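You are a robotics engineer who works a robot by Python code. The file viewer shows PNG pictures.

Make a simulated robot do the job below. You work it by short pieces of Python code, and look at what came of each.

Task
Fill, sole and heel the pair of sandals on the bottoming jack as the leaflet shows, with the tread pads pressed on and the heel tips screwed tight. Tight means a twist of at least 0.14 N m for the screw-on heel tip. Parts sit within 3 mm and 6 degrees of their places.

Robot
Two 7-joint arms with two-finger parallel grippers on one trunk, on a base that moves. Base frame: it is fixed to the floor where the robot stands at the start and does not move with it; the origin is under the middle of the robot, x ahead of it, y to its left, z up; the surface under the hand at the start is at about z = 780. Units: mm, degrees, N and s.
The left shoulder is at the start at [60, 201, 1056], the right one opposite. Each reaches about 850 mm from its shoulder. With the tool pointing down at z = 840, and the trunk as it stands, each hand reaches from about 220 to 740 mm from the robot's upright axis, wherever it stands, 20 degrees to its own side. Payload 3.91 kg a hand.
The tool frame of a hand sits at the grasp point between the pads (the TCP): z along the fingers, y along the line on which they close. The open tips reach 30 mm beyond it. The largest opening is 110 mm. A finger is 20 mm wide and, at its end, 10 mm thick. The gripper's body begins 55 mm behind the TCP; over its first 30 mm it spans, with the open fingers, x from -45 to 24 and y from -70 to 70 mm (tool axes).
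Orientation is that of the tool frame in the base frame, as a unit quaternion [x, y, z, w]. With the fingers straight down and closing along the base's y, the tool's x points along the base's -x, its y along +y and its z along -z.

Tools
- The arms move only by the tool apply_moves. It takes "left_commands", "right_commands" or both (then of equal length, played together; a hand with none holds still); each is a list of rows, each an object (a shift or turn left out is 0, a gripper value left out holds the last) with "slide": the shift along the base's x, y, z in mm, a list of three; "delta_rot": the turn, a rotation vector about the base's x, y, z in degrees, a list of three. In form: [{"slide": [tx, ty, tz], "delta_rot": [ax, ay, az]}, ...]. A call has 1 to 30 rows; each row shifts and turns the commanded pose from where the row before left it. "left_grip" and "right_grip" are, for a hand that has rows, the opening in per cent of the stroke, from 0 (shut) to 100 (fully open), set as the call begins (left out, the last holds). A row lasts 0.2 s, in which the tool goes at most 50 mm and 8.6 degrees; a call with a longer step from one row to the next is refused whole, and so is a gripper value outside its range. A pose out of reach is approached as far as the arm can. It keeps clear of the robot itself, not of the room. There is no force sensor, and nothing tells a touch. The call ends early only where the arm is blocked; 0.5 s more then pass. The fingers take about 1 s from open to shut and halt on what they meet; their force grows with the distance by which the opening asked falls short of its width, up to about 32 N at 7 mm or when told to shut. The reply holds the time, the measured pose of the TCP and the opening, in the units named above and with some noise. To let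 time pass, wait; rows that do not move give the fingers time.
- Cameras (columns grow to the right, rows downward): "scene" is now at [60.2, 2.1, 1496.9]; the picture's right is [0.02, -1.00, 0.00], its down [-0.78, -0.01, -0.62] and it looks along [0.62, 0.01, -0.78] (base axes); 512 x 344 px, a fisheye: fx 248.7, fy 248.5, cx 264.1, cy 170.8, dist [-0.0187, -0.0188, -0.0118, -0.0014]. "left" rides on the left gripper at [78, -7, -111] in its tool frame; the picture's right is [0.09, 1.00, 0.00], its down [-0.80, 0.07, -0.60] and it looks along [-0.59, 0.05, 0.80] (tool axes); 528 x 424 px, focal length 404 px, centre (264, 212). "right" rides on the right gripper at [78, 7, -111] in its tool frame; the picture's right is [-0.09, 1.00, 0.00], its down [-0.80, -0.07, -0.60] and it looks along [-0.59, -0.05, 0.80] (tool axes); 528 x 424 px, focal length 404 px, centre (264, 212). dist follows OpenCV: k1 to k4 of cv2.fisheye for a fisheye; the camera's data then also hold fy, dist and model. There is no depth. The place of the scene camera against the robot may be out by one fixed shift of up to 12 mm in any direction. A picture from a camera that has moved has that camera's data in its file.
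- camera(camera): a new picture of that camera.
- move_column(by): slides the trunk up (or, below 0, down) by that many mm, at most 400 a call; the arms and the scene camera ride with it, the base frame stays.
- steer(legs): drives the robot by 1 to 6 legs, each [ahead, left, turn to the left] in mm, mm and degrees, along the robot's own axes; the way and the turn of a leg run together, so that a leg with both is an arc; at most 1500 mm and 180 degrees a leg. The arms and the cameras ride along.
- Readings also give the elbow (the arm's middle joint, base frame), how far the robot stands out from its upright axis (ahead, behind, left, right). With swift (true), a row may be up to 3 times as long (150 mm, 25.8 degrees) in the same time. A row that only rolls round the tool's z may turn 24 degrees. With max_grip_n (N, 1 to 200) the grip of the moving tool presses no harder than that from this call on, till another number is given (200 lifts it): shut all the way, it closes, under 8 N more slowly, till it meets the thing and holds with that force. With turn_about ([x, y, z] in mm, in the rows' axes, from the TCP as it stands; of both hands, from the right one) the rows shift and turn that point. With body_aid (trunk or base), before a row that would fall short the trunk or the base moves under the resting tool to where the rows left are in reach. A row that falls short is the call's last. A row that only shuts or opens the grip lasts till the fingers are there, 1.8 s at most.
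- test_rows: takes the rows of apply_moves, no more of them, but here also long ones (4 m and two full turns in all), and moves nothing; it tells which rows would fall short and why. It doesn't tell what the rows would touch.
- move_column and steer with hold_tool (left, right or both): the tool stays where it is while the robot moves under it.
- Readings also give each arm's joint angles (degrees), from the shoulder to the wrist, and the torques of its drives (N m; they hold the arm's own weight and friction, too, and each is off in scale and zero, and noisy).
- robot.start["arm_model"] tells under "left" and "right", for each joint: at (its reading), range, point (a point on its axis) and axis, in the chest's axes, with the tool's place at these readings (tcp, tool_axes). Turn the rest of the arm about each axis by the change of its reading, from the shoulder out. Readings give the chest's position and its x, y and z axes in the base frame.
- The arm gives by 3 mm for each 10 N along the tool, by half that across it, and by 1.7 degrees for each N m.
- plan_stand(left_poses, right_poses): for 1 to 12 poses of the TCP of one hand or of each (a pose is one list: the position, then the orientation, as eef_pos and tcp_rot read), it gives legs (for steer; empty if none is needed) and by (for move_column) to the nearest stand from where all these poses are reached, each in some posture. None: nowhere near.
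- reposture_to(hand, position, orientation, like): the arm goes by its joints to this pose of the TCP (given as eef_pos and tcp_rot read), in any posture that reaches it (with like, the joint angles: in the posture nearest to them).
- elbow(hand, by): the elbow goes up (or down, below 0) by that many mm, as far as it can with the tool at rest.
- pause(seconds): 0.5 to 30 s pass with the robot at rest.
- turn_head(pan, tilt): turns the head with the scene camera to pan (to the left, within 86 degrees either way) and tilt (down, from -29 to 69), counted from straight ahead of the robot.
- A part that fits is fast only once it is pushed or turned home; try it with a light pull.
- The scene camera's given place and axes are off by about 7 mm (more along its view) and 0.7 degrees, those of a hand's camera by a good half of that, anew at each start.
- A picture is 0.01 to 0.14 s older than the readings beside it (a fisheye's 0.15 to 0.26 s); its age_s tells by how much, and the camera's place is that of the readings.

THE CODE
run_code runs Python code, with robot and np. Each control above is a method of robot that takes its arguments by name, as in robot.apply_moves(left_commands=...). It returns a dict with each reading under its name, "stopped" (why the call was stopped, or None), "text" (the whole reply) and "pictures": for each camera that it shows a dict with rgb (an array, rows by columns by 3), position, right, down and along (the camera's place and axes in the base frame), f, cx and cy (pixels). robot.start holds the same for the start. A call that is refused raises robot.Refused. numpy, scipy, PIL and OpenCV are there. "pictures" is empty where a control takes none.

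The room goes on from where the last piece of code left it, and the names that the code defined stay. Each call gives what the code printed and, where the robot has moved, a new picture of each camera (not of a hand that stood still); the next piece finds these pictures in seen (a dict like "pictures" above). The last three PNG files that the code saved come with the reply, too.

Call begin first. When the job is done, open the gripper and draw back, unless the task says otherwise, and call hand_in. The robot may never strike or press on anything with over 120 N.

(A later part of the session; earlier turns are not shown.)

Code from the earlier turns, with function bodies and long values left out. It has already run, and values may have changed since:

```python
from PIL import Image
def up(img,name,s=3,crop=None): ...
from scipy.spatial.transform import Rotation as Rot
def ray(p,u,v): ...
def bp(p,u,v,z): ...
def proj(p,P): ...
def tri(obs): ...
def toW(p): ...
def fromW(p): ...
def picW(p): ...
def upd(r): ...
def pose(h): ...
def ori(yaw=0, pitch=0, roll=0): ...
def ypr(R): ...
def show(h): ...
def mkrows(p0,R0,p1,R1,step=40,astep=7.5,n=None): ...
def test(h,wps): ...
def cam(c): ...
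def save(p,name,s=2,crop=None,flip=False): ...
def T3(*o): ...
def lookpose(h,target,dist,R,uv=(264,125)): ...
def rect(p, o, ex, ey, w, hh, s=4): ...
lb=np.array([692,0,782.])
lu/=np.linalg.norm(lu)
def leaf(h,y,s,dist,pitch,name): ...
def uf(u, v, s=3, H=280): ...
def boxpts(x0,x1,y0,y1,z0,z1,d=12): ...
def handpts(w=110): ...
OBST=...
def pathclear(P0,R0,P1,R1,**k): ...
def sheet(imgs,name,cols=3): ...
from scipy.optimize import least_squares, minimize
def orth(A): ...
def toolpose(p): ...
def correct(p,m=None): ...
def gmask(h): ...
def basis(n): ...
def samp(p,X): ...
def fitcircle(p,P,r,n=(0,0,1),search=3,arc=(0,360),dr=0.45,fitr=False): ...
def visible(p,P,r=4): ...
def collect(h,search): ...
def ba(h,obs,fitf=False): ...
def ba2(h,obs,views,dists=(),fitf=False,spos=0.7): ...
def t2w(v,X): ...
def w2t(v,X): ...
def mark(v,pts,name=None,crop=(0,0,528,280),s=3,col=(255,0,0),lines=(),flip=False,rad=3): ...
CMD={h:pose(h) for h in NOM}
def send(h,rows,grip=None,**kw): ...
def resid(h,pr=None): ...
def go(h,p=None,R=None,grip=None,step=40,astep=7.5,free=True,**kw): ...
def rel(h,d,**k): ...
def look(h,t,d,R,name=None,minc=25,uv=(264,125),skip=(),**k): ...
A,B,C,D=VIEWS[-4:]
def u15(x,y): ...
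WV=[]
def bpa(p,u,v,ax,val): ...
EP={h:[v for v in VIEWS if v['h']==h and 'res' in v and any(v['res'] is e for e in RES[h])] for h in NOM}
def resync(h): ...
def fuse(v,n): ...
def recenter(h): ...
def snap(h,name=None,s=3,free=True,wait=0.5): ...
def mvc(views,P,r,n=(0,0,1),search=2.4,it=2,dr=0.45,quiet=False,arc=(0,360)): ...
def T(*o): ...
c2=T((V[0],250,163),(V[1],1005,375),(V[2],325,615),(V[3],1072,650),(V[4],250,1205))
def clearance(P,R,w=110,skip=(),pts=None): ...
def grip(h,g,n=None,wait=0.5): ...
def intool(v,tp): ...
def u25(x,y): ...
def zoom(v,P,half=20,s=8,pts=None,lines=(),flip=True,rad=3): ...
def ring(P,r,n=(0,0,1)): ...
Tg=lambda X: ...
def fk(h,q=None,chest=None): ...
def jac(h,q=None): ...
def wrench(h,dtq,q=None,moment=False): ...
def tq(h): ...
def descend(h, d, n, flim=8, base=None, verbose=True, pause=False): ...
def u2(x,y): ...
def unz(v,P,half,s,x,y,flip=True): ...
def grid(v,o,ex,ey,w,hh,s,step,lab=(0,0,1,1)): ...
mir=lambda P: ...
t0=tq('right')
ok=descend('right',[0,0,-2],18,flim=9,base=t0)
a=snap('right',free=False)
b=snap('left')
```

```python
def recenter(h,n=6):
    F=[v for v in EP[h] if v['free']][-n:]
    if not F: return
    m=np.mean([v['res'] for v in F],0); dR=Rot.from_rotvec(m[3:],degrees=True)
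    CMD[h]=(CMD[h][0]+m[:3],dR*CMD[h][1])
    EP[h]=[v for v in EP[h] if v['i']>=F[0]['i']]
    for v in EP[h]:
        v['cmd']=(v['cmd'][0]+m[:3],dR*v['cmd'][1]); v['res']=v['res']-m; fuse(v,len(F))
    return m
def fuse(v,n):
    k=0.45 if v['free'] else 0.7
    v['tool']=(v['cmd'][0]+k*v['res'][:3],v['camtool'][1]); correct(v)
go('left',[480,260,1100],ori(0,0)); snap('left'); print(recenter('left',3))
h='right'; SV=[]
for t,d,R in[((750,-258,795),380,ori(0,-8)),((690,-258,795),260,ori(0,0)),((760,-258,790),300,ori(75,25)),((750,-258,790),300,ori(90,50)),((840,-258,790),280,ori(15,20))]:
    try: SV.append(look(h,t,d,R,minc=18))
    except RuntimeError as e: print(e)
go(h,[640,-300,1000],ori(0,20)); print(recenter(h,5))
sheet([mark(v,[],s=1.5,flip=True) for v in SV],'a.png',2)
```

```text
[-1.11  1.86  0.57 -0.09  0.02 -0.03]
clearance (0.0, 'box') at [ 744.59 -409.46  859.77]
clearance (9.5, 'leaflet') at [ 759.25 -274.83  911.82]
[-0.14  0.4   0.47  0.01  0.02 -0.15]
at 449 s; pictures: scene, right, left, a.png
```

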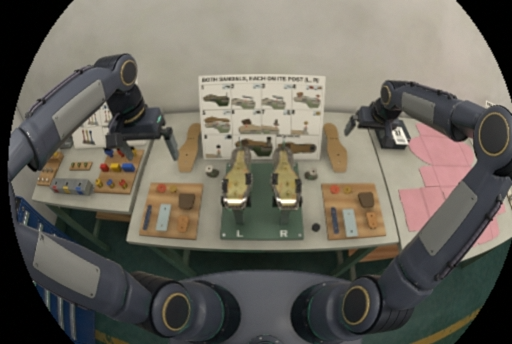

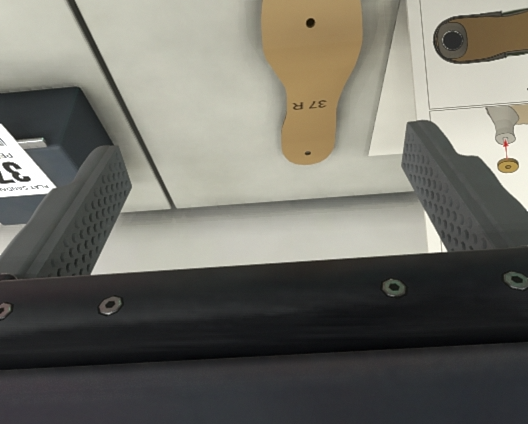

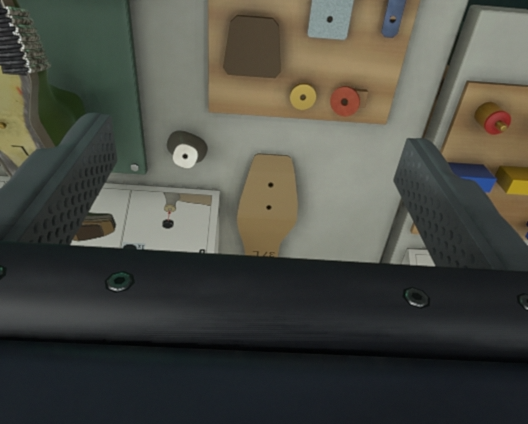

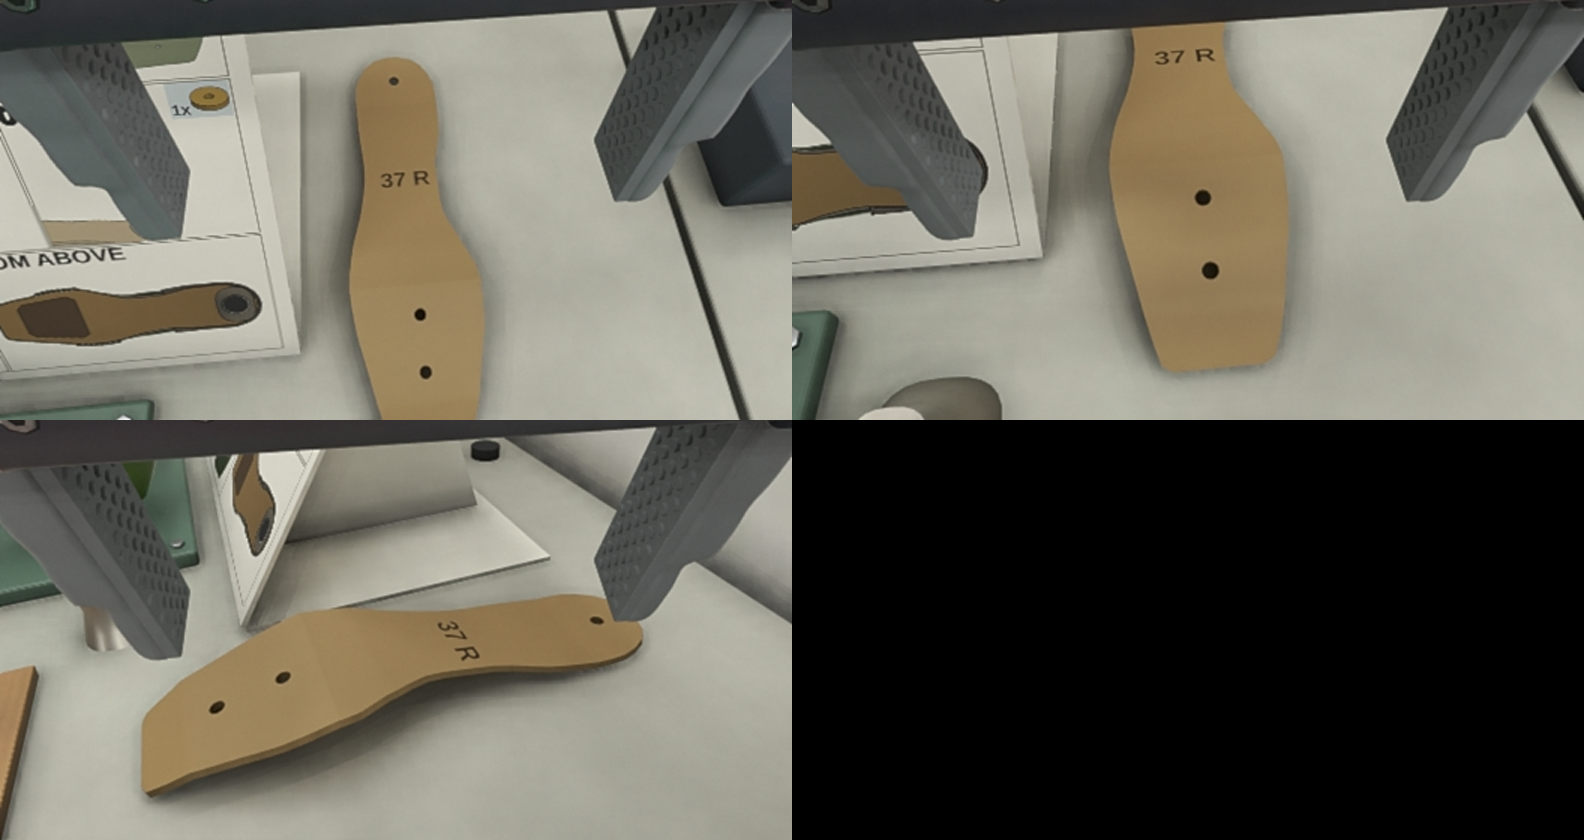

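```python
V=SV
h1=T((V[0],426,372),(V[1],1210,270),(V[2],217,707)); h2=T((V[0],420,314),(V[1],1203,197),(V[2],283,677)); h3=T((V[0],394,81),(V[2],597,620))
nf=np.array([-.24,0,.97])
h1=mvc(V,h1,3,nf,search=1.2);h2=mvc(V,h2,3,nf,search=1.2);h3=mvc(V,h3,3,search=1.2)
print(np.linalg.norm(h2-h1),np.degrees(np.arctan2(*(h2-h1)[[2,0]])),np.linalg.norm(h3-h2),np.degrees(np.arctan2(*(h3-h2)[[2,0]])))
print('toe corner',T((V[1],1276,360),(V[2],146,790)))
e=(h2-h1)/np.linalg.norm(h2-h1); ey=np.cross([0,0,1],e); ey/=np.linalg.norm(ey)
a=grid(V[1],h1-e*50+ey*50,e,-ey,130,100,6,10,(-50,50,1,-1))
e3=(h3-h2)/np.linalg.norm(h3-h2)
b=grid(V[0],h3-[170,-50,-22],np.array([170,0,-22])/171.4,[0,-1,0],210,100,6,10,(-170,50,1,-1))
sheet([a,b],'a.png',1)
Image.fromarray(grid(V[2],[620,-290,830],[1,0,0],[0,0,-1],290,70,5,10,(620,830,1,-1))).save('b.png')
SOLE_R=(h1,h2,h3)
```

```text
[ 674.14 -264.6   796.86] [0.7, 0.7, 0.1]
[ 703.53 -264.33  803.37] [0.4, 0.4, 0.1]
[ 867.5  -263.99  785.72] [0.4, 0.4]
[ 674.11 -264.42  796.78] [0.5, 0.5, 0.0]
[ 703.39 -264.18  803.22] [0.4, 0.4, 0.1]
[ 867.65 -263.59  785.49] [0.2, 0.2]
29.980250271081157 12.40268510396859 165.21523176380924 -6.161806707626538
[ 642.02 -286.16  783.94] [0.9, 0.9]
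toe corner [ 642.02 -286.16  783.94]
at 449 s; pictures: a.png, b.png
```

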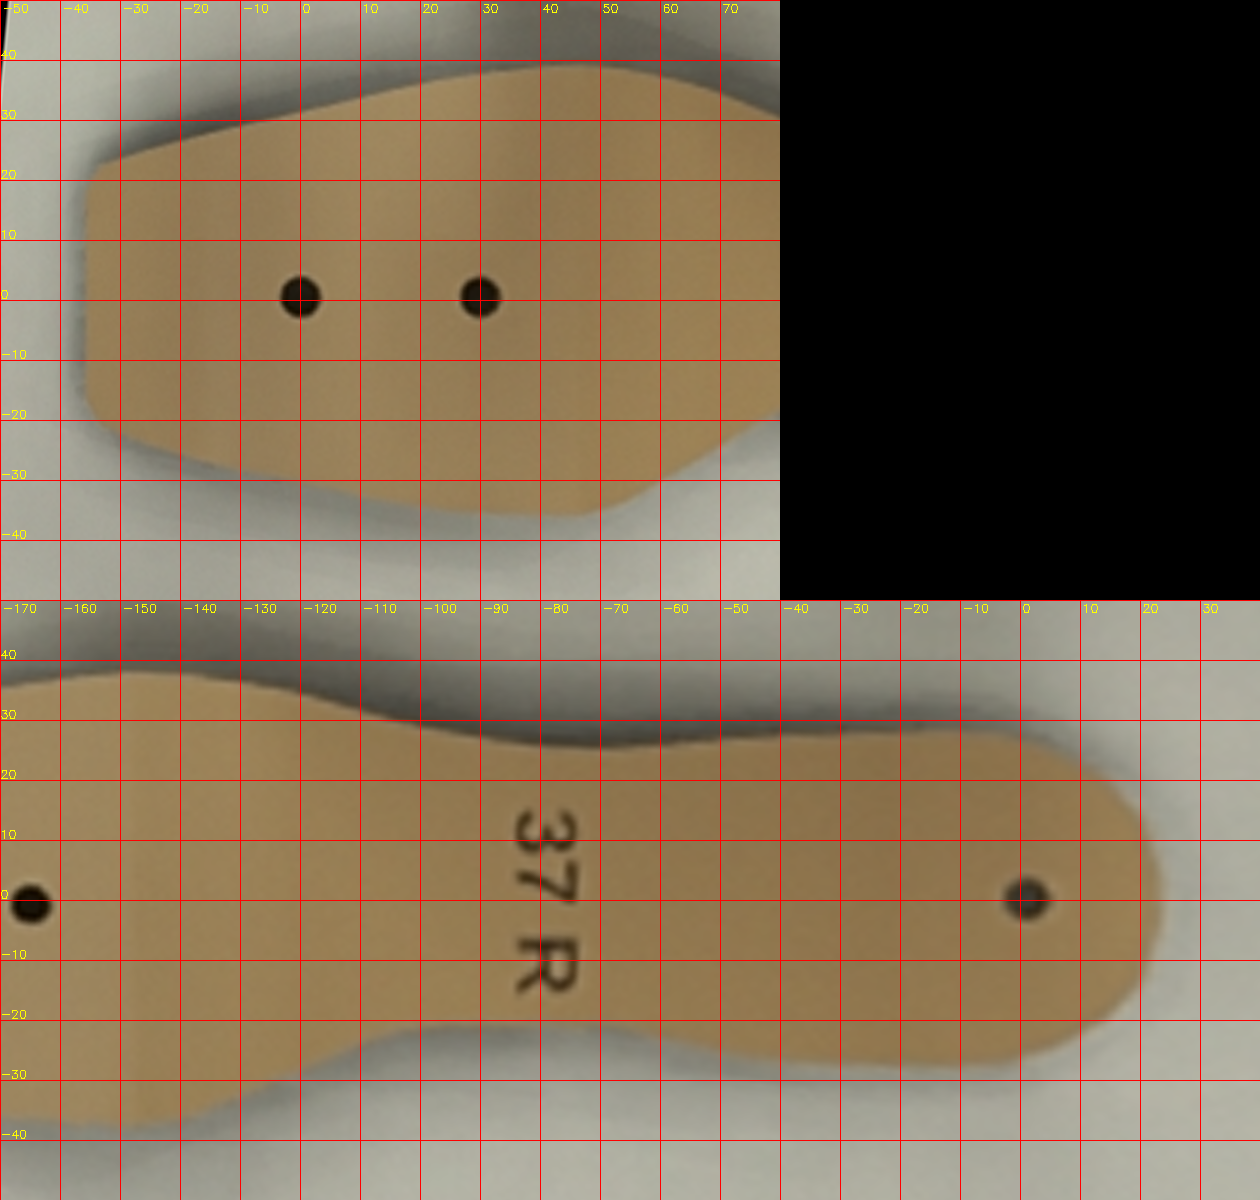

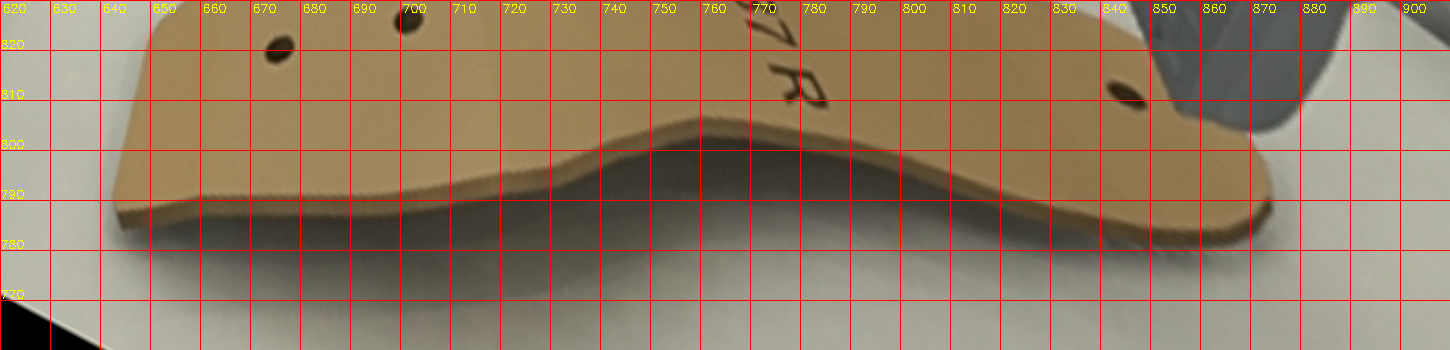

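```python
go('right',[560,-250,1100],ori(45,30)); go('right',[520,-100,1220],ori(90,62))
go('left',[520,260,1100],ori(0,0),grip=56)
a=snap('left'); b=snap('right'); q1=intool(b,a['tool'])
go('left',[520,260,1100],ori(-90,0)); a=snap('left'); b=snap('right'); q2=intool(b,a['tool'])
go('left',[480,260,1100],ori(0,0),grip=100)
go('right',[560,-250,1100],ori(45,30)); go('right',[600,-264,1000],ori(0,20))
sheet([grid(q1,[140,0,-270],[-1,0,0],[0,0,1],240,310,3,20,(140,-270,-1,1)),grid(q2,[0,-120,-270],[0,1,0],[0,0,1],240,310,3,20,(-120,-270,1,1))],'a.png',2)
```

```text
at 466 s; pictures: scene, right, a.png
```

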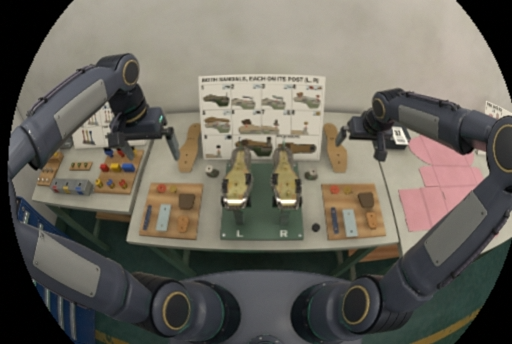

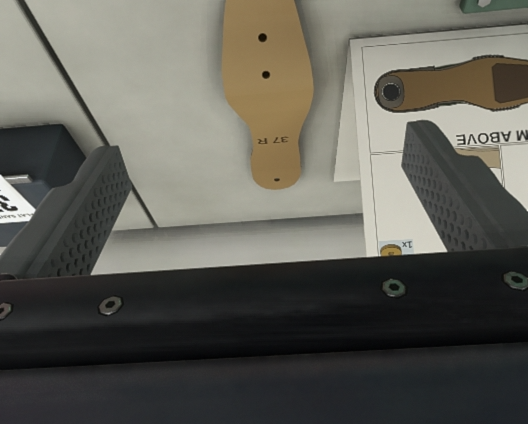

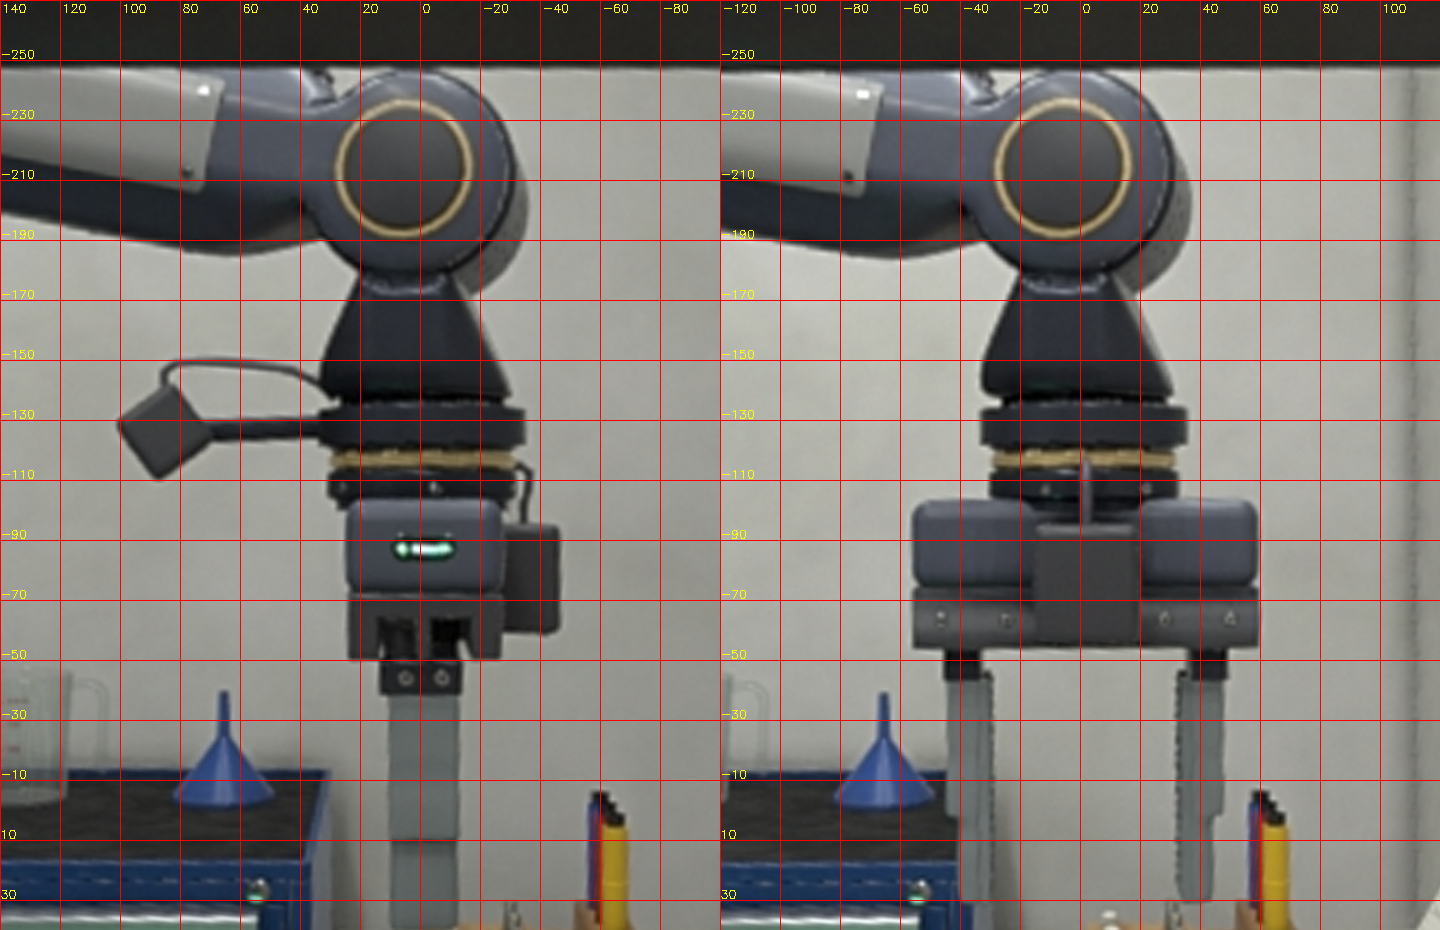

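```python
def cylpts(r,z0,z1,d=12):
    a=np.linspace(0,2*np.pi,20,endpoint=False); return np.array([[r*np.cos(t),r*np.sin(t),z] for t in a for z in np.linspace(z0,z1,int((z1-z0)/d)+2)])
_HP=np.vstack([boxpts(-25,25,-56,56,-103,-54,10),boxpts(-46,-24,-17,17,-96,-58),cylpts(35,-170,-103),cylpts(46,-245,-170),boxpts(30,70,-10,10,-152,-122),boxpts(69,103,-24,24,-150,-109)])
def handpts(w=110):
    return np.vstack([_HP]+[boxpts(-10,10,*sorted((s*w/2,s*(w/2+10))),2,30,7) for s in(1,-1)]+[boxpts(-12,12,*sorted((s*w/2,s*(w/2+15))),-55,2) for s in(1,-1)])
def leafdist(X):
    n=np.array([-lu[2],0,lu[0]]); q=(X-lb)@n; s=(X-lb)@lu
    d1=np.sqrt(np.maximum(0,np.maximum(q,-q-7))**2+np.maximum(0,np.maximum(s-312,-s))**2+np.maximum(0,np.maximum(-198-X[:,1],X[:,1]-226))**2)
    back=(X[:,0]-(873-(X[:,2]-784)*0.283))*0.962
    d2=np.sqrt(np.maximum(0,np.maximum(back,q))**2+np.maximum(0,np.maximum(-115-X[:,1],X[:,1]-142))**2)
    d3=np.linalg.norm(np.maximum(0,np.maximum(np.array([692,-198,770])-X,X-np.array([883,226,786]))),axis=1)
    return d1,d2,d3
def clearance(P,R,w=110,skip=(),pts=None):
    X=R.apply(handpts(w) if pts is None else pts)+P; best=(1e9,'')
    for k,b in OBST.items():
        if k in skip: continue
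        lo=np.array(b[::2]);hi=np.array(b[1::2]); d=np.linalg.norm(np.maximum(0,np.maximum(lo-X,X-hi)),axis=1).min()
        best=min(best,(round(float(d),1),k))
    for k,d in zip(('leaflet','wedge','plate'),leafdist(X)):
        if k not in skip: best=min(best,(round(float(d.min()),1),k))
    n=np.array([-lu[2],0,lu[0]]); d=np.sqrt(np.maximum(0,(X-c2)@n)**2+np.maximum(0,(X-c2)@lu-312)**2+np.maximum(0,c2[1]-X[:,1])**2)
    return min(best,(round(float(d.min()),1),'leaflet2'))
OBST['box']=(725,865,-590,-462,770,866); OBST['table2']=(470,1000,462,1500,0,818); del OBST['pins']
# sole underside/outline points as it lies on the table (x, half widths, z of underside)
prof=[(640,22,22,780.6),(655,27,27,787),(674,31,31,793.4),(703,38,35,799.9),(722,39,36,803.5),(745,35,28,800),(770,28,21,795.5),(800,26,22,790),(830,28,27,785.5),(860,28,27,782.5),(875,24,24,781.5),(884,16,16,781),(890,3,3,780.8)]
pa=np.array(prof); xs=np.arange(640,890.1,5)
SOLEW=np.array([[x,-264+y,np.interp(x,pa[:,0],pa[:,3])+dz] for x in xs for y in np.linspace(-np.interp(x,pa[:,0],pa[:,2]),np.interp(x,pa[:,0],pa[:,1]),5) for dz in(0,3.3)])
PUCK=np.array([924.5,-24.5,780])
for pk in(35,40):
    Rs=ori(0,pk); tipc=np.array([677,-264,785+10*np.sin(np.radians(pk))]); Ps=tipc-Rs.apply([0,0,30])
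    St=Rs.inv().apply(SOLEW-Ps); Et=Rs.inv().apply(np.array([890,-264,780.8])-Ps)
    print('pick',pk,Ps,clearance(Ps,Rs,w=80,skip=('table',)))
    for sl in(12,16,20,25):
        for yaw in(78,82,86):
            R=ori(yaw,pk-sl); over=8/np.tan(np.radians(sl+3))+6
            E=np.array([PUCK[0]+over*np.cos(np.radians(yaw)),PUCK[1]+13+over,785]); P=E-R.apply(Et)
            print(sl,yaw,P,clearance(P,R,w=66,skip=('table','plate')),clearance(P,R,pts=St,skip=('table',)),'wrist',(P-R.apply([0,0,205])).round())
```

```text
pick 35 [ 659.79 -264.    815.31] (19.0, 'heelR')
12 78 [ 886.63 -188.88  866.62] (0.0, 'leaflet') (6.2, 'wedge') wrist [ 870. -267. 1055.]
12 82 [ 899.15 -191.52  866.62] (7.8, 'leaflet') (14.3, 'wedge') wrist [ 888. -271. 1055.]
12 86 [ 911.79 -193.11  866.62] (10.2, 'wall') (15.7, 'plate') wrist [ 906. -273. 1055.]
16 78 [ 886.55 -189.42  881.63] (0.0, 'leaflet') (9.3, 'wedge') wrist [ 873. -255. 1075.]
16 82 [ 899.09 -191.98  881.63] (0.0, 'leaflet') (16.5, 'plate') wrist [ 890. -258. 1075.]
16 86 [ 911.77 -193.53  881.63] (9.7, 'leaflet') (16.3, 'plate') wrist [ 907. -260. 1075.]
20 78 [ 887.14 -186.7   896.16] (0.0, 'leaflet') (11.8, 'wedge') wrist [ 876. -239. 1094.]
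20 82 [ 899.49 -189.18  896.16] (0.0, 'leaflet') (17.2, 'plate') wrist [ 892. -242. 1094.]
20 86 [ 911.97 -190.68  896.16] (1.6, 'leaflet') (17.2, 'plate') wrist [ 908. -244. 1094.]
25 78 [ 888.53 -180.27  913.57] (0.0, 'leaflet') (15.0, 'wedge') wrist [ 881. -215. 1115.]
25 82 [ 900.42 -182.62  913.57] (0.0, 'leaflet') (18.4, 'plate') wrist [ 895. -218. 1115.]
25 86 [ 912.43 -184.04  913.57] (0.0, 'leaflet') (18.3, 'plate') wrist [ 910. -220. 1115.]
pick 40 [ 657.72 -264.    814.41] (19.0, 'heelR')
12 78 [ 886.17 -191.05  866.17] (3.2, 'leaflet') (6.2, 'wedge') wrist [ 866. -285. 1047.]
12 82 [ 898.84 -193.72  866.17] (15.8, 'leaflet') (14.3, 'wedge') wrist [ 885. -289. 1047.]
12 86 [ 911.64 -195.33  866.17] (10.7, 'wall') (15.7, 'plate') wrist [ 905. -291. 1047.]
16 78 [ 886.08 -191.61  881.33] (0.0, 'leaflet') (9.3, 'wedge') wrist [ 869. -273. 1069.]
16 82 [ 898.78 -194.2   881.33] (5.3, 'leaflet') (16.5, 'plate') wrist [ 887. -277. 1069.]
16 86 [ 911.61 -195.77  881.33] (10.5, 'wall') (16.3, 'plate') wrist [ 906. -279. 1069.]
20 78 [ 886.67 -188.91  896.03] (0.0, 'leaflet') (11.8, 'wedge') wrist [ 872. -257. 1089.]
20 82 [ 899.18 -191.42  896.03] (0.0, 'leaflet') (17.2, 'plate') wrist [ 889. -261. 1089.]
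20 86 [ 911.81 -192.93  896.03] (3.1, 'leaflet') (17.2, 'plate') wrist [ 907. -263. 1089.]
25 78 [ 888.06 -182.48  913.63] (0.0, 'leaflet') (15.0, 'wedge') wrist [ 877. -234. 1112.]
25 82 [ 900.11 -184.86  913.63] (0.0, 'leaflet') (18.4, 'plate') wrist [ 893. -237. 1112.]
25 86 [ 912.27 -186.29  913.63] (0.0, 'leaflet') (18.3, 'plate') wrist [ 909. -239. 1112.]
at 466 s; pictures: none, as the robot has not moved
```

```python
cube=Rot.from_euler('y',36,degrees=True).apply(boxpts(-15,15,-22,22,-15,15,8))+[86,0,-126]
_HP=np.vstack([boxpts(-25,25,-56,56,-103,-54,10),boxpts(-46,-24,-17,17,-96,-58),cylpts(35,-170,-103),cylpts(46,-245,-170),boxpts(30,88,-10,10,-152,-122),cube])
for pk in(42,46,50):
    Rs=ori(0,pk); tipc=np.array([664,-264,784+10*np.sin(np.radians(pk))]); Ps=tipc-Rs.apply([0,0,30])
    St=Rs.inv().apply(SOLEW-Ps); Et=Rs.inv().apply(np.array([890,-264,780.8])-Ps)
    print('pick',pk,Ps,clearance(Ps,Rs,w=76,skip=('table',)))
    for sl in(14,17,20):
        for yaw in(83,85):
            R=ori(yaw,pk-sl); over=8/np.tan(np.radians(sl+3))+6
            E=np.array([PUCK[0]+over*np.cos(np.radians(yaw))-3,PUCK[1]+13+over,785]); P=E-R.apply(Et)
            print(sl,yaw,P,clearance(P,R,w=60,skip=('table','plate')),clearance(P,R,w=60,skip=('table','plate','wall')),clearance(P,R,pts=St,skip=('table',)),'wrist',(P-R.apply([0,0,205])).round())
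edge=[lb+[0,-196,0]+lu*s for s in(0,100,200,300)]
sheet([mark(v,edge,s=1.5,flip=True,lines=[ring(PUCK+[0,0,12],13)]) for v in(D,WV[0],WV[3],SV[0])],'a.png',2)
```

```text
pick 42 [ 643.93 -264.    812.99] (20.8, 'heelR')
14 83 [ 897.27 -208.59  875.76] (23.5, 'leaflet') (23.5, 'leaflet') (13.7, 'plate') wrist [ 886. -304. 1057.]
14 85 [ 904.17 -209.43  875.76] (18.3, 'wall') (29.5, 'leaflet') (13.5, 'plate') wrist [ 896. -305. 1057.]
17 83 [ 897.38 -207.75  887.72] (15.4, 'leaflet') (15.4, 'leaflet') (14.2, 'plate') wrist [ 887. -294. 1074.]
17 85 [ 904.25 -208.57  887.72] (18.0, 'wall') (21.2, 'leaflet') (14.2, 'plate') wrist [ 897. -295. 1074.]
20 83 [ 897.69 -205.24  899.41] (6.4, 'leaflet') (6.4, 'leaflet') (15.0, 'plate') wrist [ 888. -281. 1089.]
20 85 [ 904.47 -206.04  899.41] (12.0, 'leaflet') (12.0, 'leaflet') (15.0, 'plate') wrist [ 898. -283. 1089.]
pick 46 [ 642.42 -264.    812.03] (13.3, 'boardR')
14 83 [ 897.06 -210.27  875.2 ] (26.3, 'wall') (28.9, 'leaflet') (13.7, 'plate') wrist [ 884. -318. 1049.]
14 85 [ 904.02 -211.12  875.2 ] (18.8, 'wall') (34.9, 'leaflet') (13.5, 'plate') wrist [ 895. -319. 1049.]
17 83 [ 897.17 -209.45  887.25] (20.9, 'leaflet') (20.9, 'leaflet') (14.2, 'plate') wrist [ 885. -308. 1067.]
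17 85 [ 904.1  -210.28  887.25] (18.5, 'wall') (26.7, 'leaflet') (14.2, 'plate') wrist [ 895. -309. 1067.]
20 83 [ 897.48 -206.97  899.03] (12.1, 'leaflet') (12.1, 'leaflet') (15.0, 'plate') wrist [ 887. -296. 1083.]
20 85 [ 904.32 -207.78  899.03] (17.6, 'leaflet') (17.6, 'leaflet') (15.0, 'plate') wrist [ 896. -297. 1083.]
pick 50 [ 641.02 -264.    810.94] (0.9, 'boardR')
14 83 [ 896.87 -211.88  874.48] (27.0, 'wall') (33.4, 'leaflet') (13.7, 'plate') wrist [ 882. -331. 1040.]
14 85 [ 903.88 -212.73  874.48] (19.3, 'wall') (39.7, 'leaflet') (13.5, 'plate') wrist [ 893. -333. 1040.]
17 83 [ 896.97 -211.1   886.62] (25.6, 'leaflet') (25.6, 'leaflet') (14.2, 'plate') wrist [ 883. -322. 1059.]
17 85 [ 903.95 -211.94  886.62] (19.0, 'wall') (31.6, 'leaflet') (14.2, 'plate') wrist [ 894. -323. 1059.]
20 83 [ 897.27 -208.64  898.48] (16.9, 'leaflet') (16.9, 'leaflet') (15.0, 'plate') wrist [ 885. -310. 1076.]
20 85 [ 904.17 -209.46  898.48] (18.5, 'wall') (22.7, 'leaflet') (15.0, 'plate') wrist [ 895. -312. 1076.]
at 466 s; pictures: a.png
```

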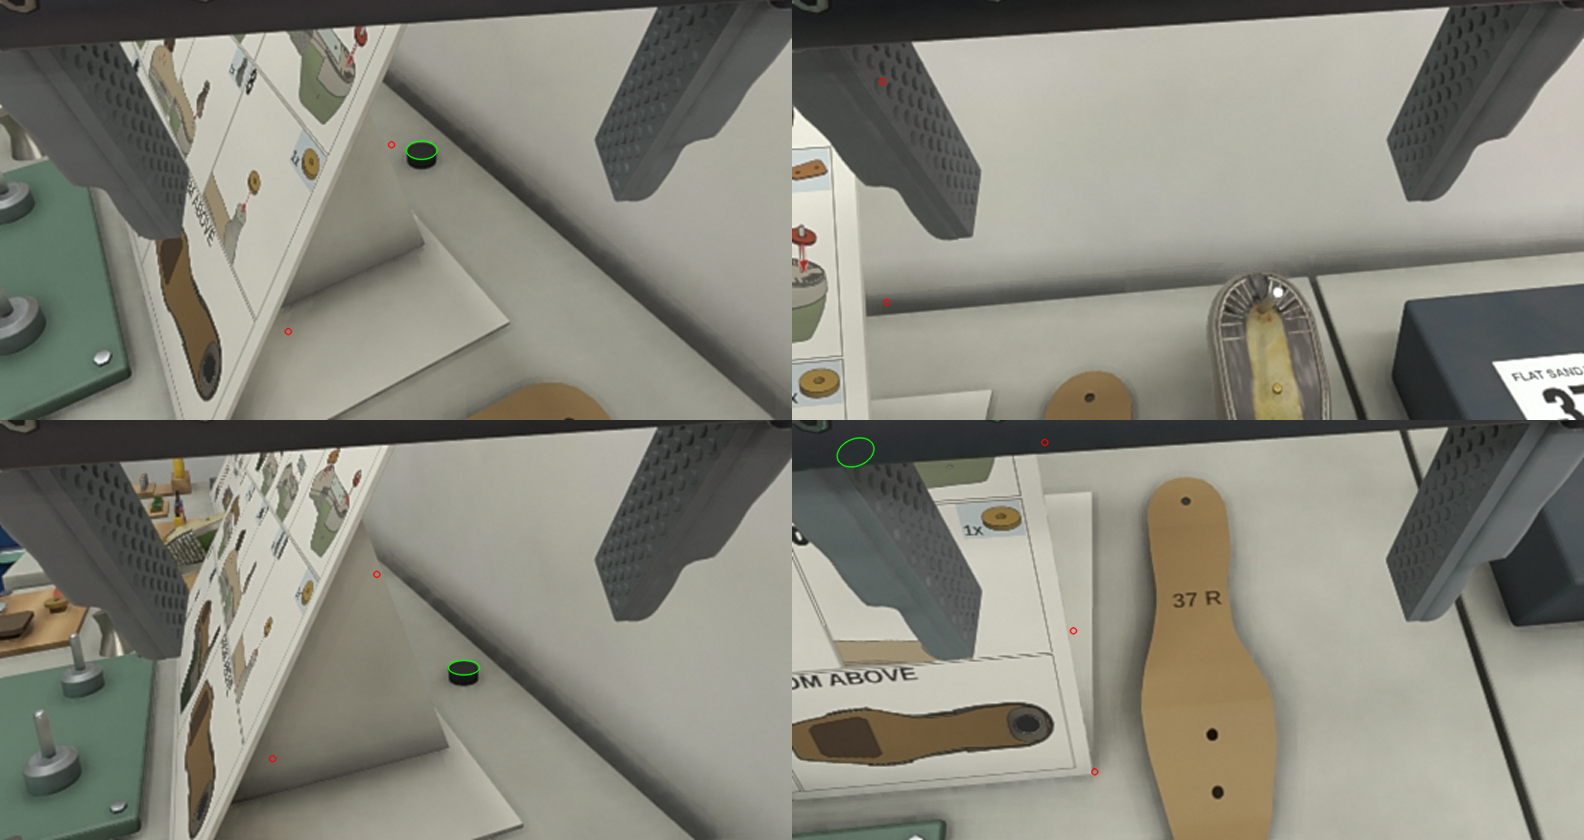

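```python
eo=[(D,250,340),(D,330,180),(D,400,35),(WV[3],1145-792+0,525),(WV[3],240,770),(SV[0],1088,770),(SV[0],1062,630),(SV[0],1030,470),(WV[0],866,330),(WV[0],855,190)]
def f(x):
    o=np.array([x[0],x[1],782]); u=np.array([np.sin(x[2]),0,np.cos(x[2])]); r=[]
    for v,a,b in eo:
        c,d=ray(v,*u15(a,b)); n=np.cross(u,d); r.append((o-c)@n/np.linalg.norm(n))
    return r
s=least_squares(f,[692,-196,.55]); print(s.x[:2],np.degrees(s.x[2]),s.fun)
lu=np.array([np.sin(s.x[2]),0,np.cos(s.x[2])]); lb=np.array([s.x[0]-3,0,782]); print(lb+lu*300)
pk=44; Rs=ori(0,pk); tipc=np.array([664,-264,784+10*np.sin(np.radians(pk))]); Ps=tipc-Rs.apply([0,0,30]); zs=Rs.apply([0,0,1])
print(clearance(Ps,Rs,w=76,skip=('table',)),pathclear(*CMD['right'],Ps+[0,0,50],Rs,w=76))
h='right'; go(h,Ps+[0,0,50],Rs,grip=68); a=snap(h); go(h,Ps+[0,0,10],step=15); b=snap(h); print(a['res'],b['res'])
sheet([mark(v,[h1,h2,h3],s=2,flip=True) for v in(a,b)],'a.png',1)
```

```text
[ 684.32 -193.57] 31.30030878203782 [-2.06 -0.19  0.42 -0.98  1.7   0.35 -0.22 -1.6   2.1   0.42]
[ 837.18    0.   1038.34]
(19.5, 'boardR') (31.4, 'heelR')
[ 0.78  0.11 -0.56 -0.3  -0.12 -0.12] [-0.39 -0.81  0.14 -0.27 -0.12 -0.23]
at 470 s; pictures: scene, right, a.png
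```

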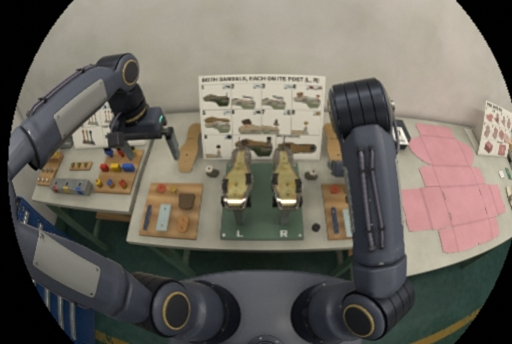

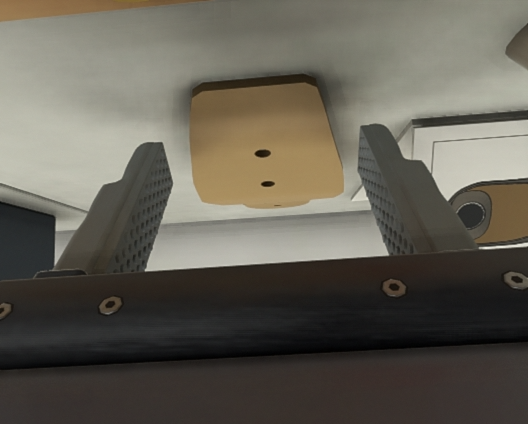

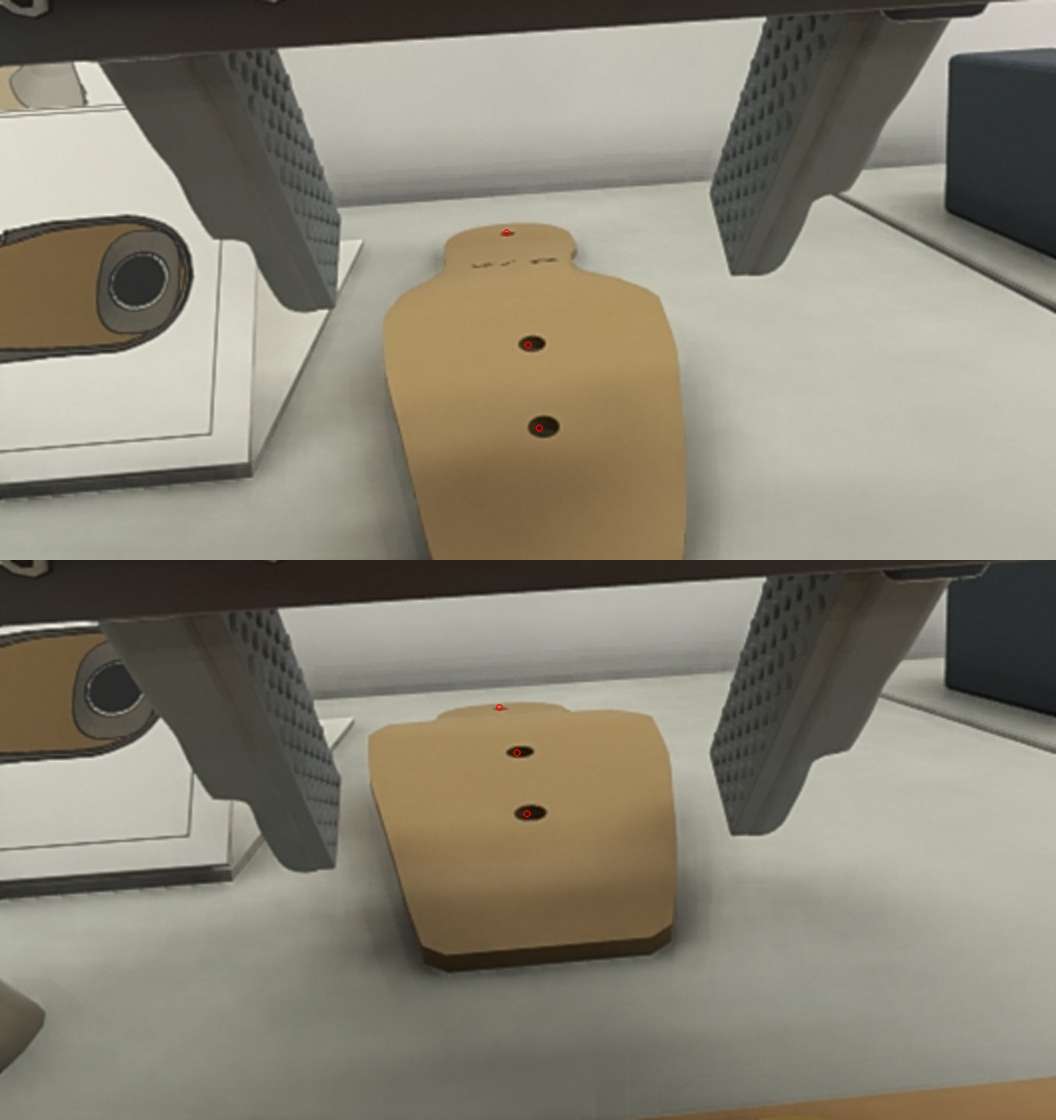

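```python
go(h,Ps+[0,-0.5,0],step=5); a=snap(h); print(grip(h,0)); b=snap(h,free=False); rel(h,[0,0,20],step=4,free=False); c=snap(h,free=False)
upd(robot.pause(seconds=3)); d=snap(h,free=False)
HT=np.array([w2t(a,x) for x in(h1,h2,h3)])
sheet([mark(v,t2w(v,HT),s=3,crop=(135,70,395,270),flip=True) for v in(a,b,c,d)],'a.png',2)
```

```text
0.0
at 479 s; pictures: scene, right, a.png
```

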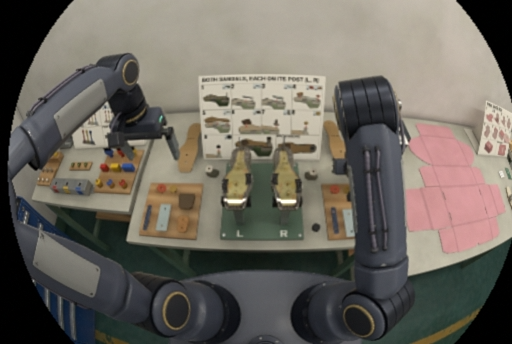

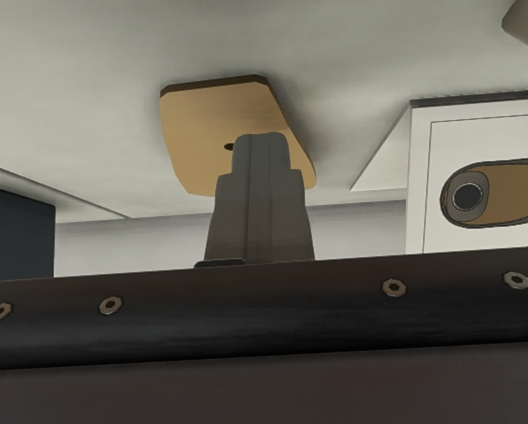

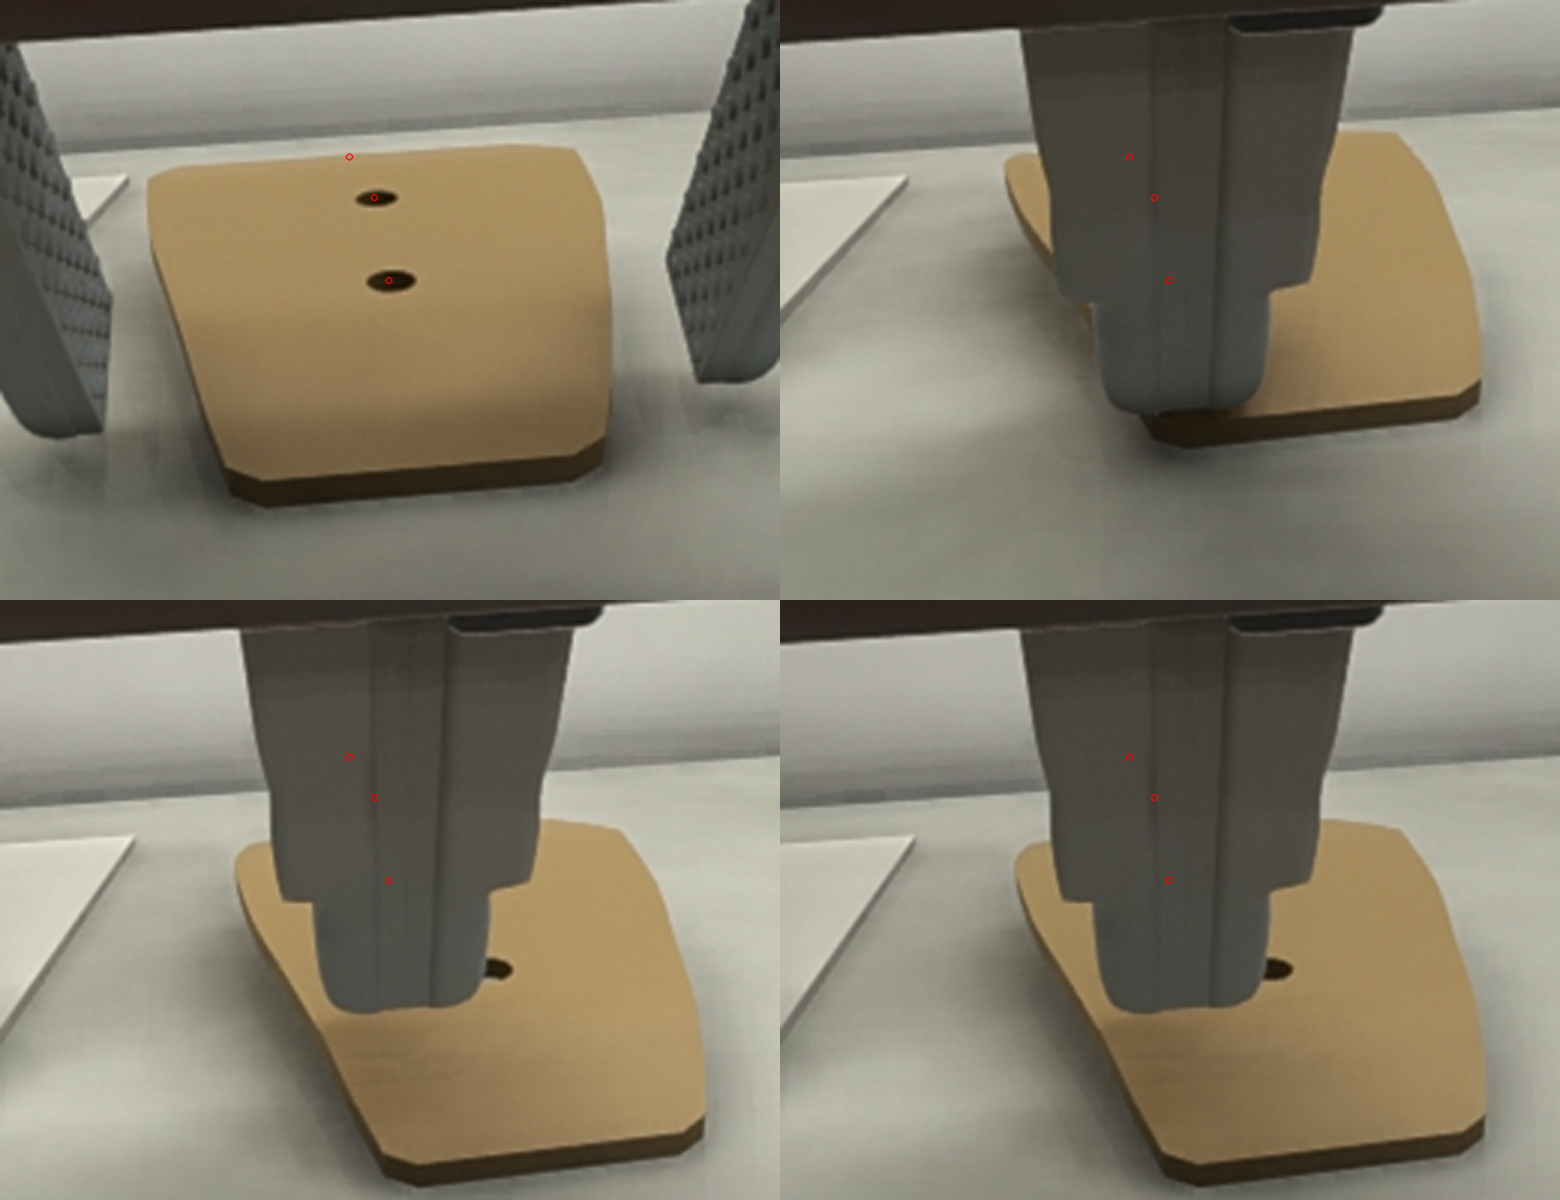

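```python
rel(h,[-20,0,60]); grip(h,100)
SV=[]
go(h,[640,-280,960],ori(0,15))
for t,d,R in[((760,-262,795),380,ori(0,-8)),((770,-262,790),300,ori(75,25))]:
    SV.append(look(h,t,d,R,minc=15))
go(h,[640,-300,1000],ori(0,20))
sheet([mark(v,SOLE_R,s=2,flip=True) for v in SV],'a.png',1)
```

```text
at 492 s; pictures: scene, right, a.png
```

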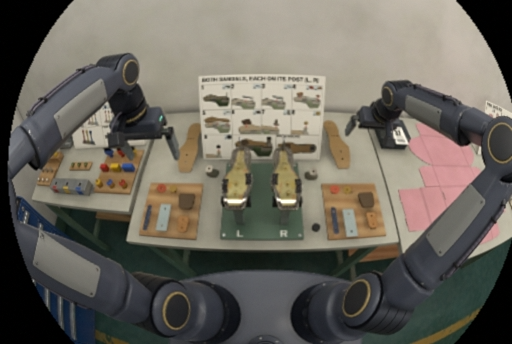

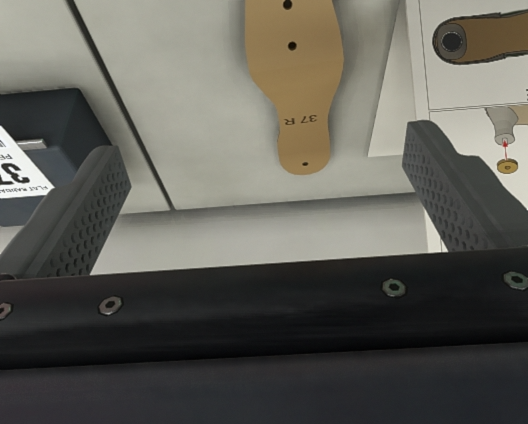

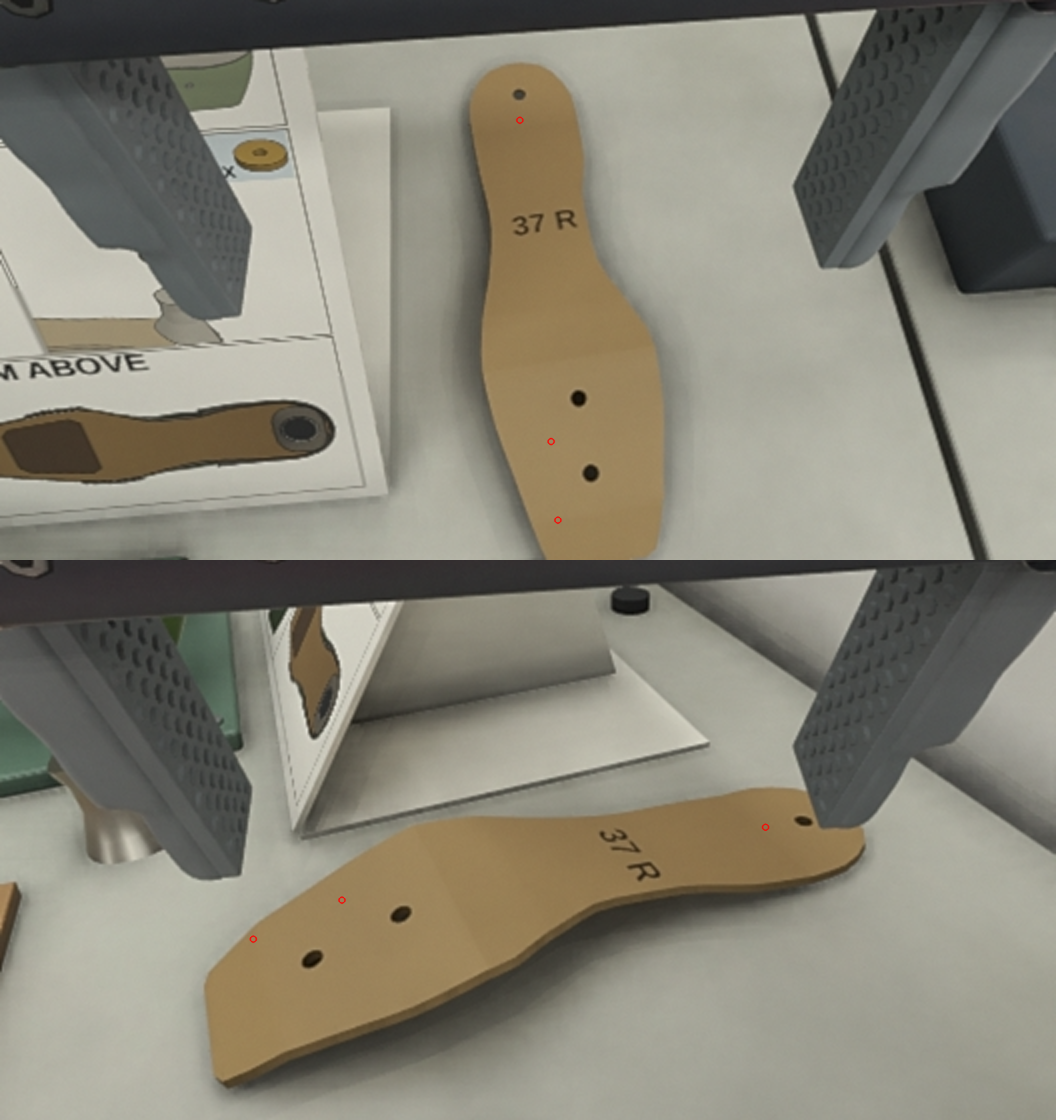

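```python
def u2f(x,y): return uf(x,y%560,2)
def T2(*o):
    P,e=tri([(v,*u2f(x,y)) for v,x,y in o]); print(P,e); return P
V=SV
h1=mvc(V,T2((V[0],591,473),(V[1],312,959)),3.2,nf,search=1.2);h2=mvc(V,T2((V[0],578,398),(V[1],401,914)),3.2,nf,search=1.2);h3=mvc(V,T2((V[0],519,94),(V[1],803,821)),3.4,search=1.2)
CVW=[]
for R,d in((ori(0,35),260),(ori(70,45),260)):
    CVW.append(look(h,(840,-195,1030),d,R,minc=15))
go(h,[640,-300,1000],ori(0,20))
sheet([mark(v,[lb+[0,-194,0]+lu*300],s=2,flip=True) for v in CVW],'a.png',1)
```

```text
[ 690.79 -280.04  796.52] [0.3, 0.3]
[ 690.83 -279.82  796.51] [0.2, 0.2]
[ 720.11 -277.46  802.72] [0.3, 0.3]
[ 720.05 -277.53  802.92] [0.3, 0.3]
[ 884.6  -264.71  784.21] [0.1, 0.1]
Traceback (most recent call last):
  File "code69", line 6, in <module>
    h1=mvc(V,T2((V[0],591,473),(V[1],312,959)),3.2,nf,search=1.2);h2=mvc(V,T2((V[0],578,398),(V[1],401,914)),3.2,nf,search=1.2);h3=mvc(V,T2((V[0],519,94),(V[1],803,821)),3.4,search=1.2)
                                                                                                                                   ~~~^^^^^^^^^^^^^^^^^^^^^^^^^^^^^^^^^^^^^^^^^^^^^^^^^^^
  File "code31", line 37, in mvc
    P,e=tri(obs)
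        ~~~^^^^^
  File "code2", line 27, in tri
    P=np.linalg.solve(A,b)
numpy.linalg.LinAlgError: Singular matrix
at 492 s; pictures: none, as the robot has not moved
```

```python
h3=np.array([884.6,-264.7,785.0])
CVW=[]
for R,d in((ori(0,35),260),(ori(70,45),260)):
    CVW.append(look(h,(840,-195,1030),d,R,minc=15))
go(h,[640,-300,1000],ori(0,20))
sheet([mark(v,[lb+[0,-194,0]+lu*300],s=2,flip=True) for v in CVW],'a.png',1)
```

```text
TEXT clock: 497.1
left_eef_pos: [417.3, 252.5, 1100.7]
left_tcp_rot: [-0.183, 0.983, 0.002, -0.002]
left_gripper_width: 110.0
left_joint angles: [-5.3, 3.0, 0.5, 102.5, -20.8, 77.5, 10.9]
left_joint torques: [-1.97, -7.78, 3.73, -7.08, -0.02, -0.04, -0.06]
left_elbow: [116.6, 199.5, 1373.1]
right_eef_pos: [911.4, -148.4, 1097.5]
right_tcp_rot: [-0.65, 0.657, 0.268, 0.272]
right_gripper_width: 110.3
rig
Traceback (most recent call last):
  File "code70", line 5, in <module>
    CVW.append(look(h,(840,-195,1030),d,R,minc=15))
               ~~~~^^^^^^^^^^^^^^^^^^^^^^^^^^^^^^^
  File "code23", line 63, in look
    go(h,P,R,**k); return snap(h,name)
    ~~^^^^^^^^^^^
  File "code23", line 46, in go
    if r.get('bad'): raise RuntimeError('move stopped or short')
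                     ^^^^^^^^^^^^^^^^^^^^^^^^^^^^^^^^^^^^^^^^^^^
RuntimeError: move stopped or short
at 497 s; pictures: scene, right
```

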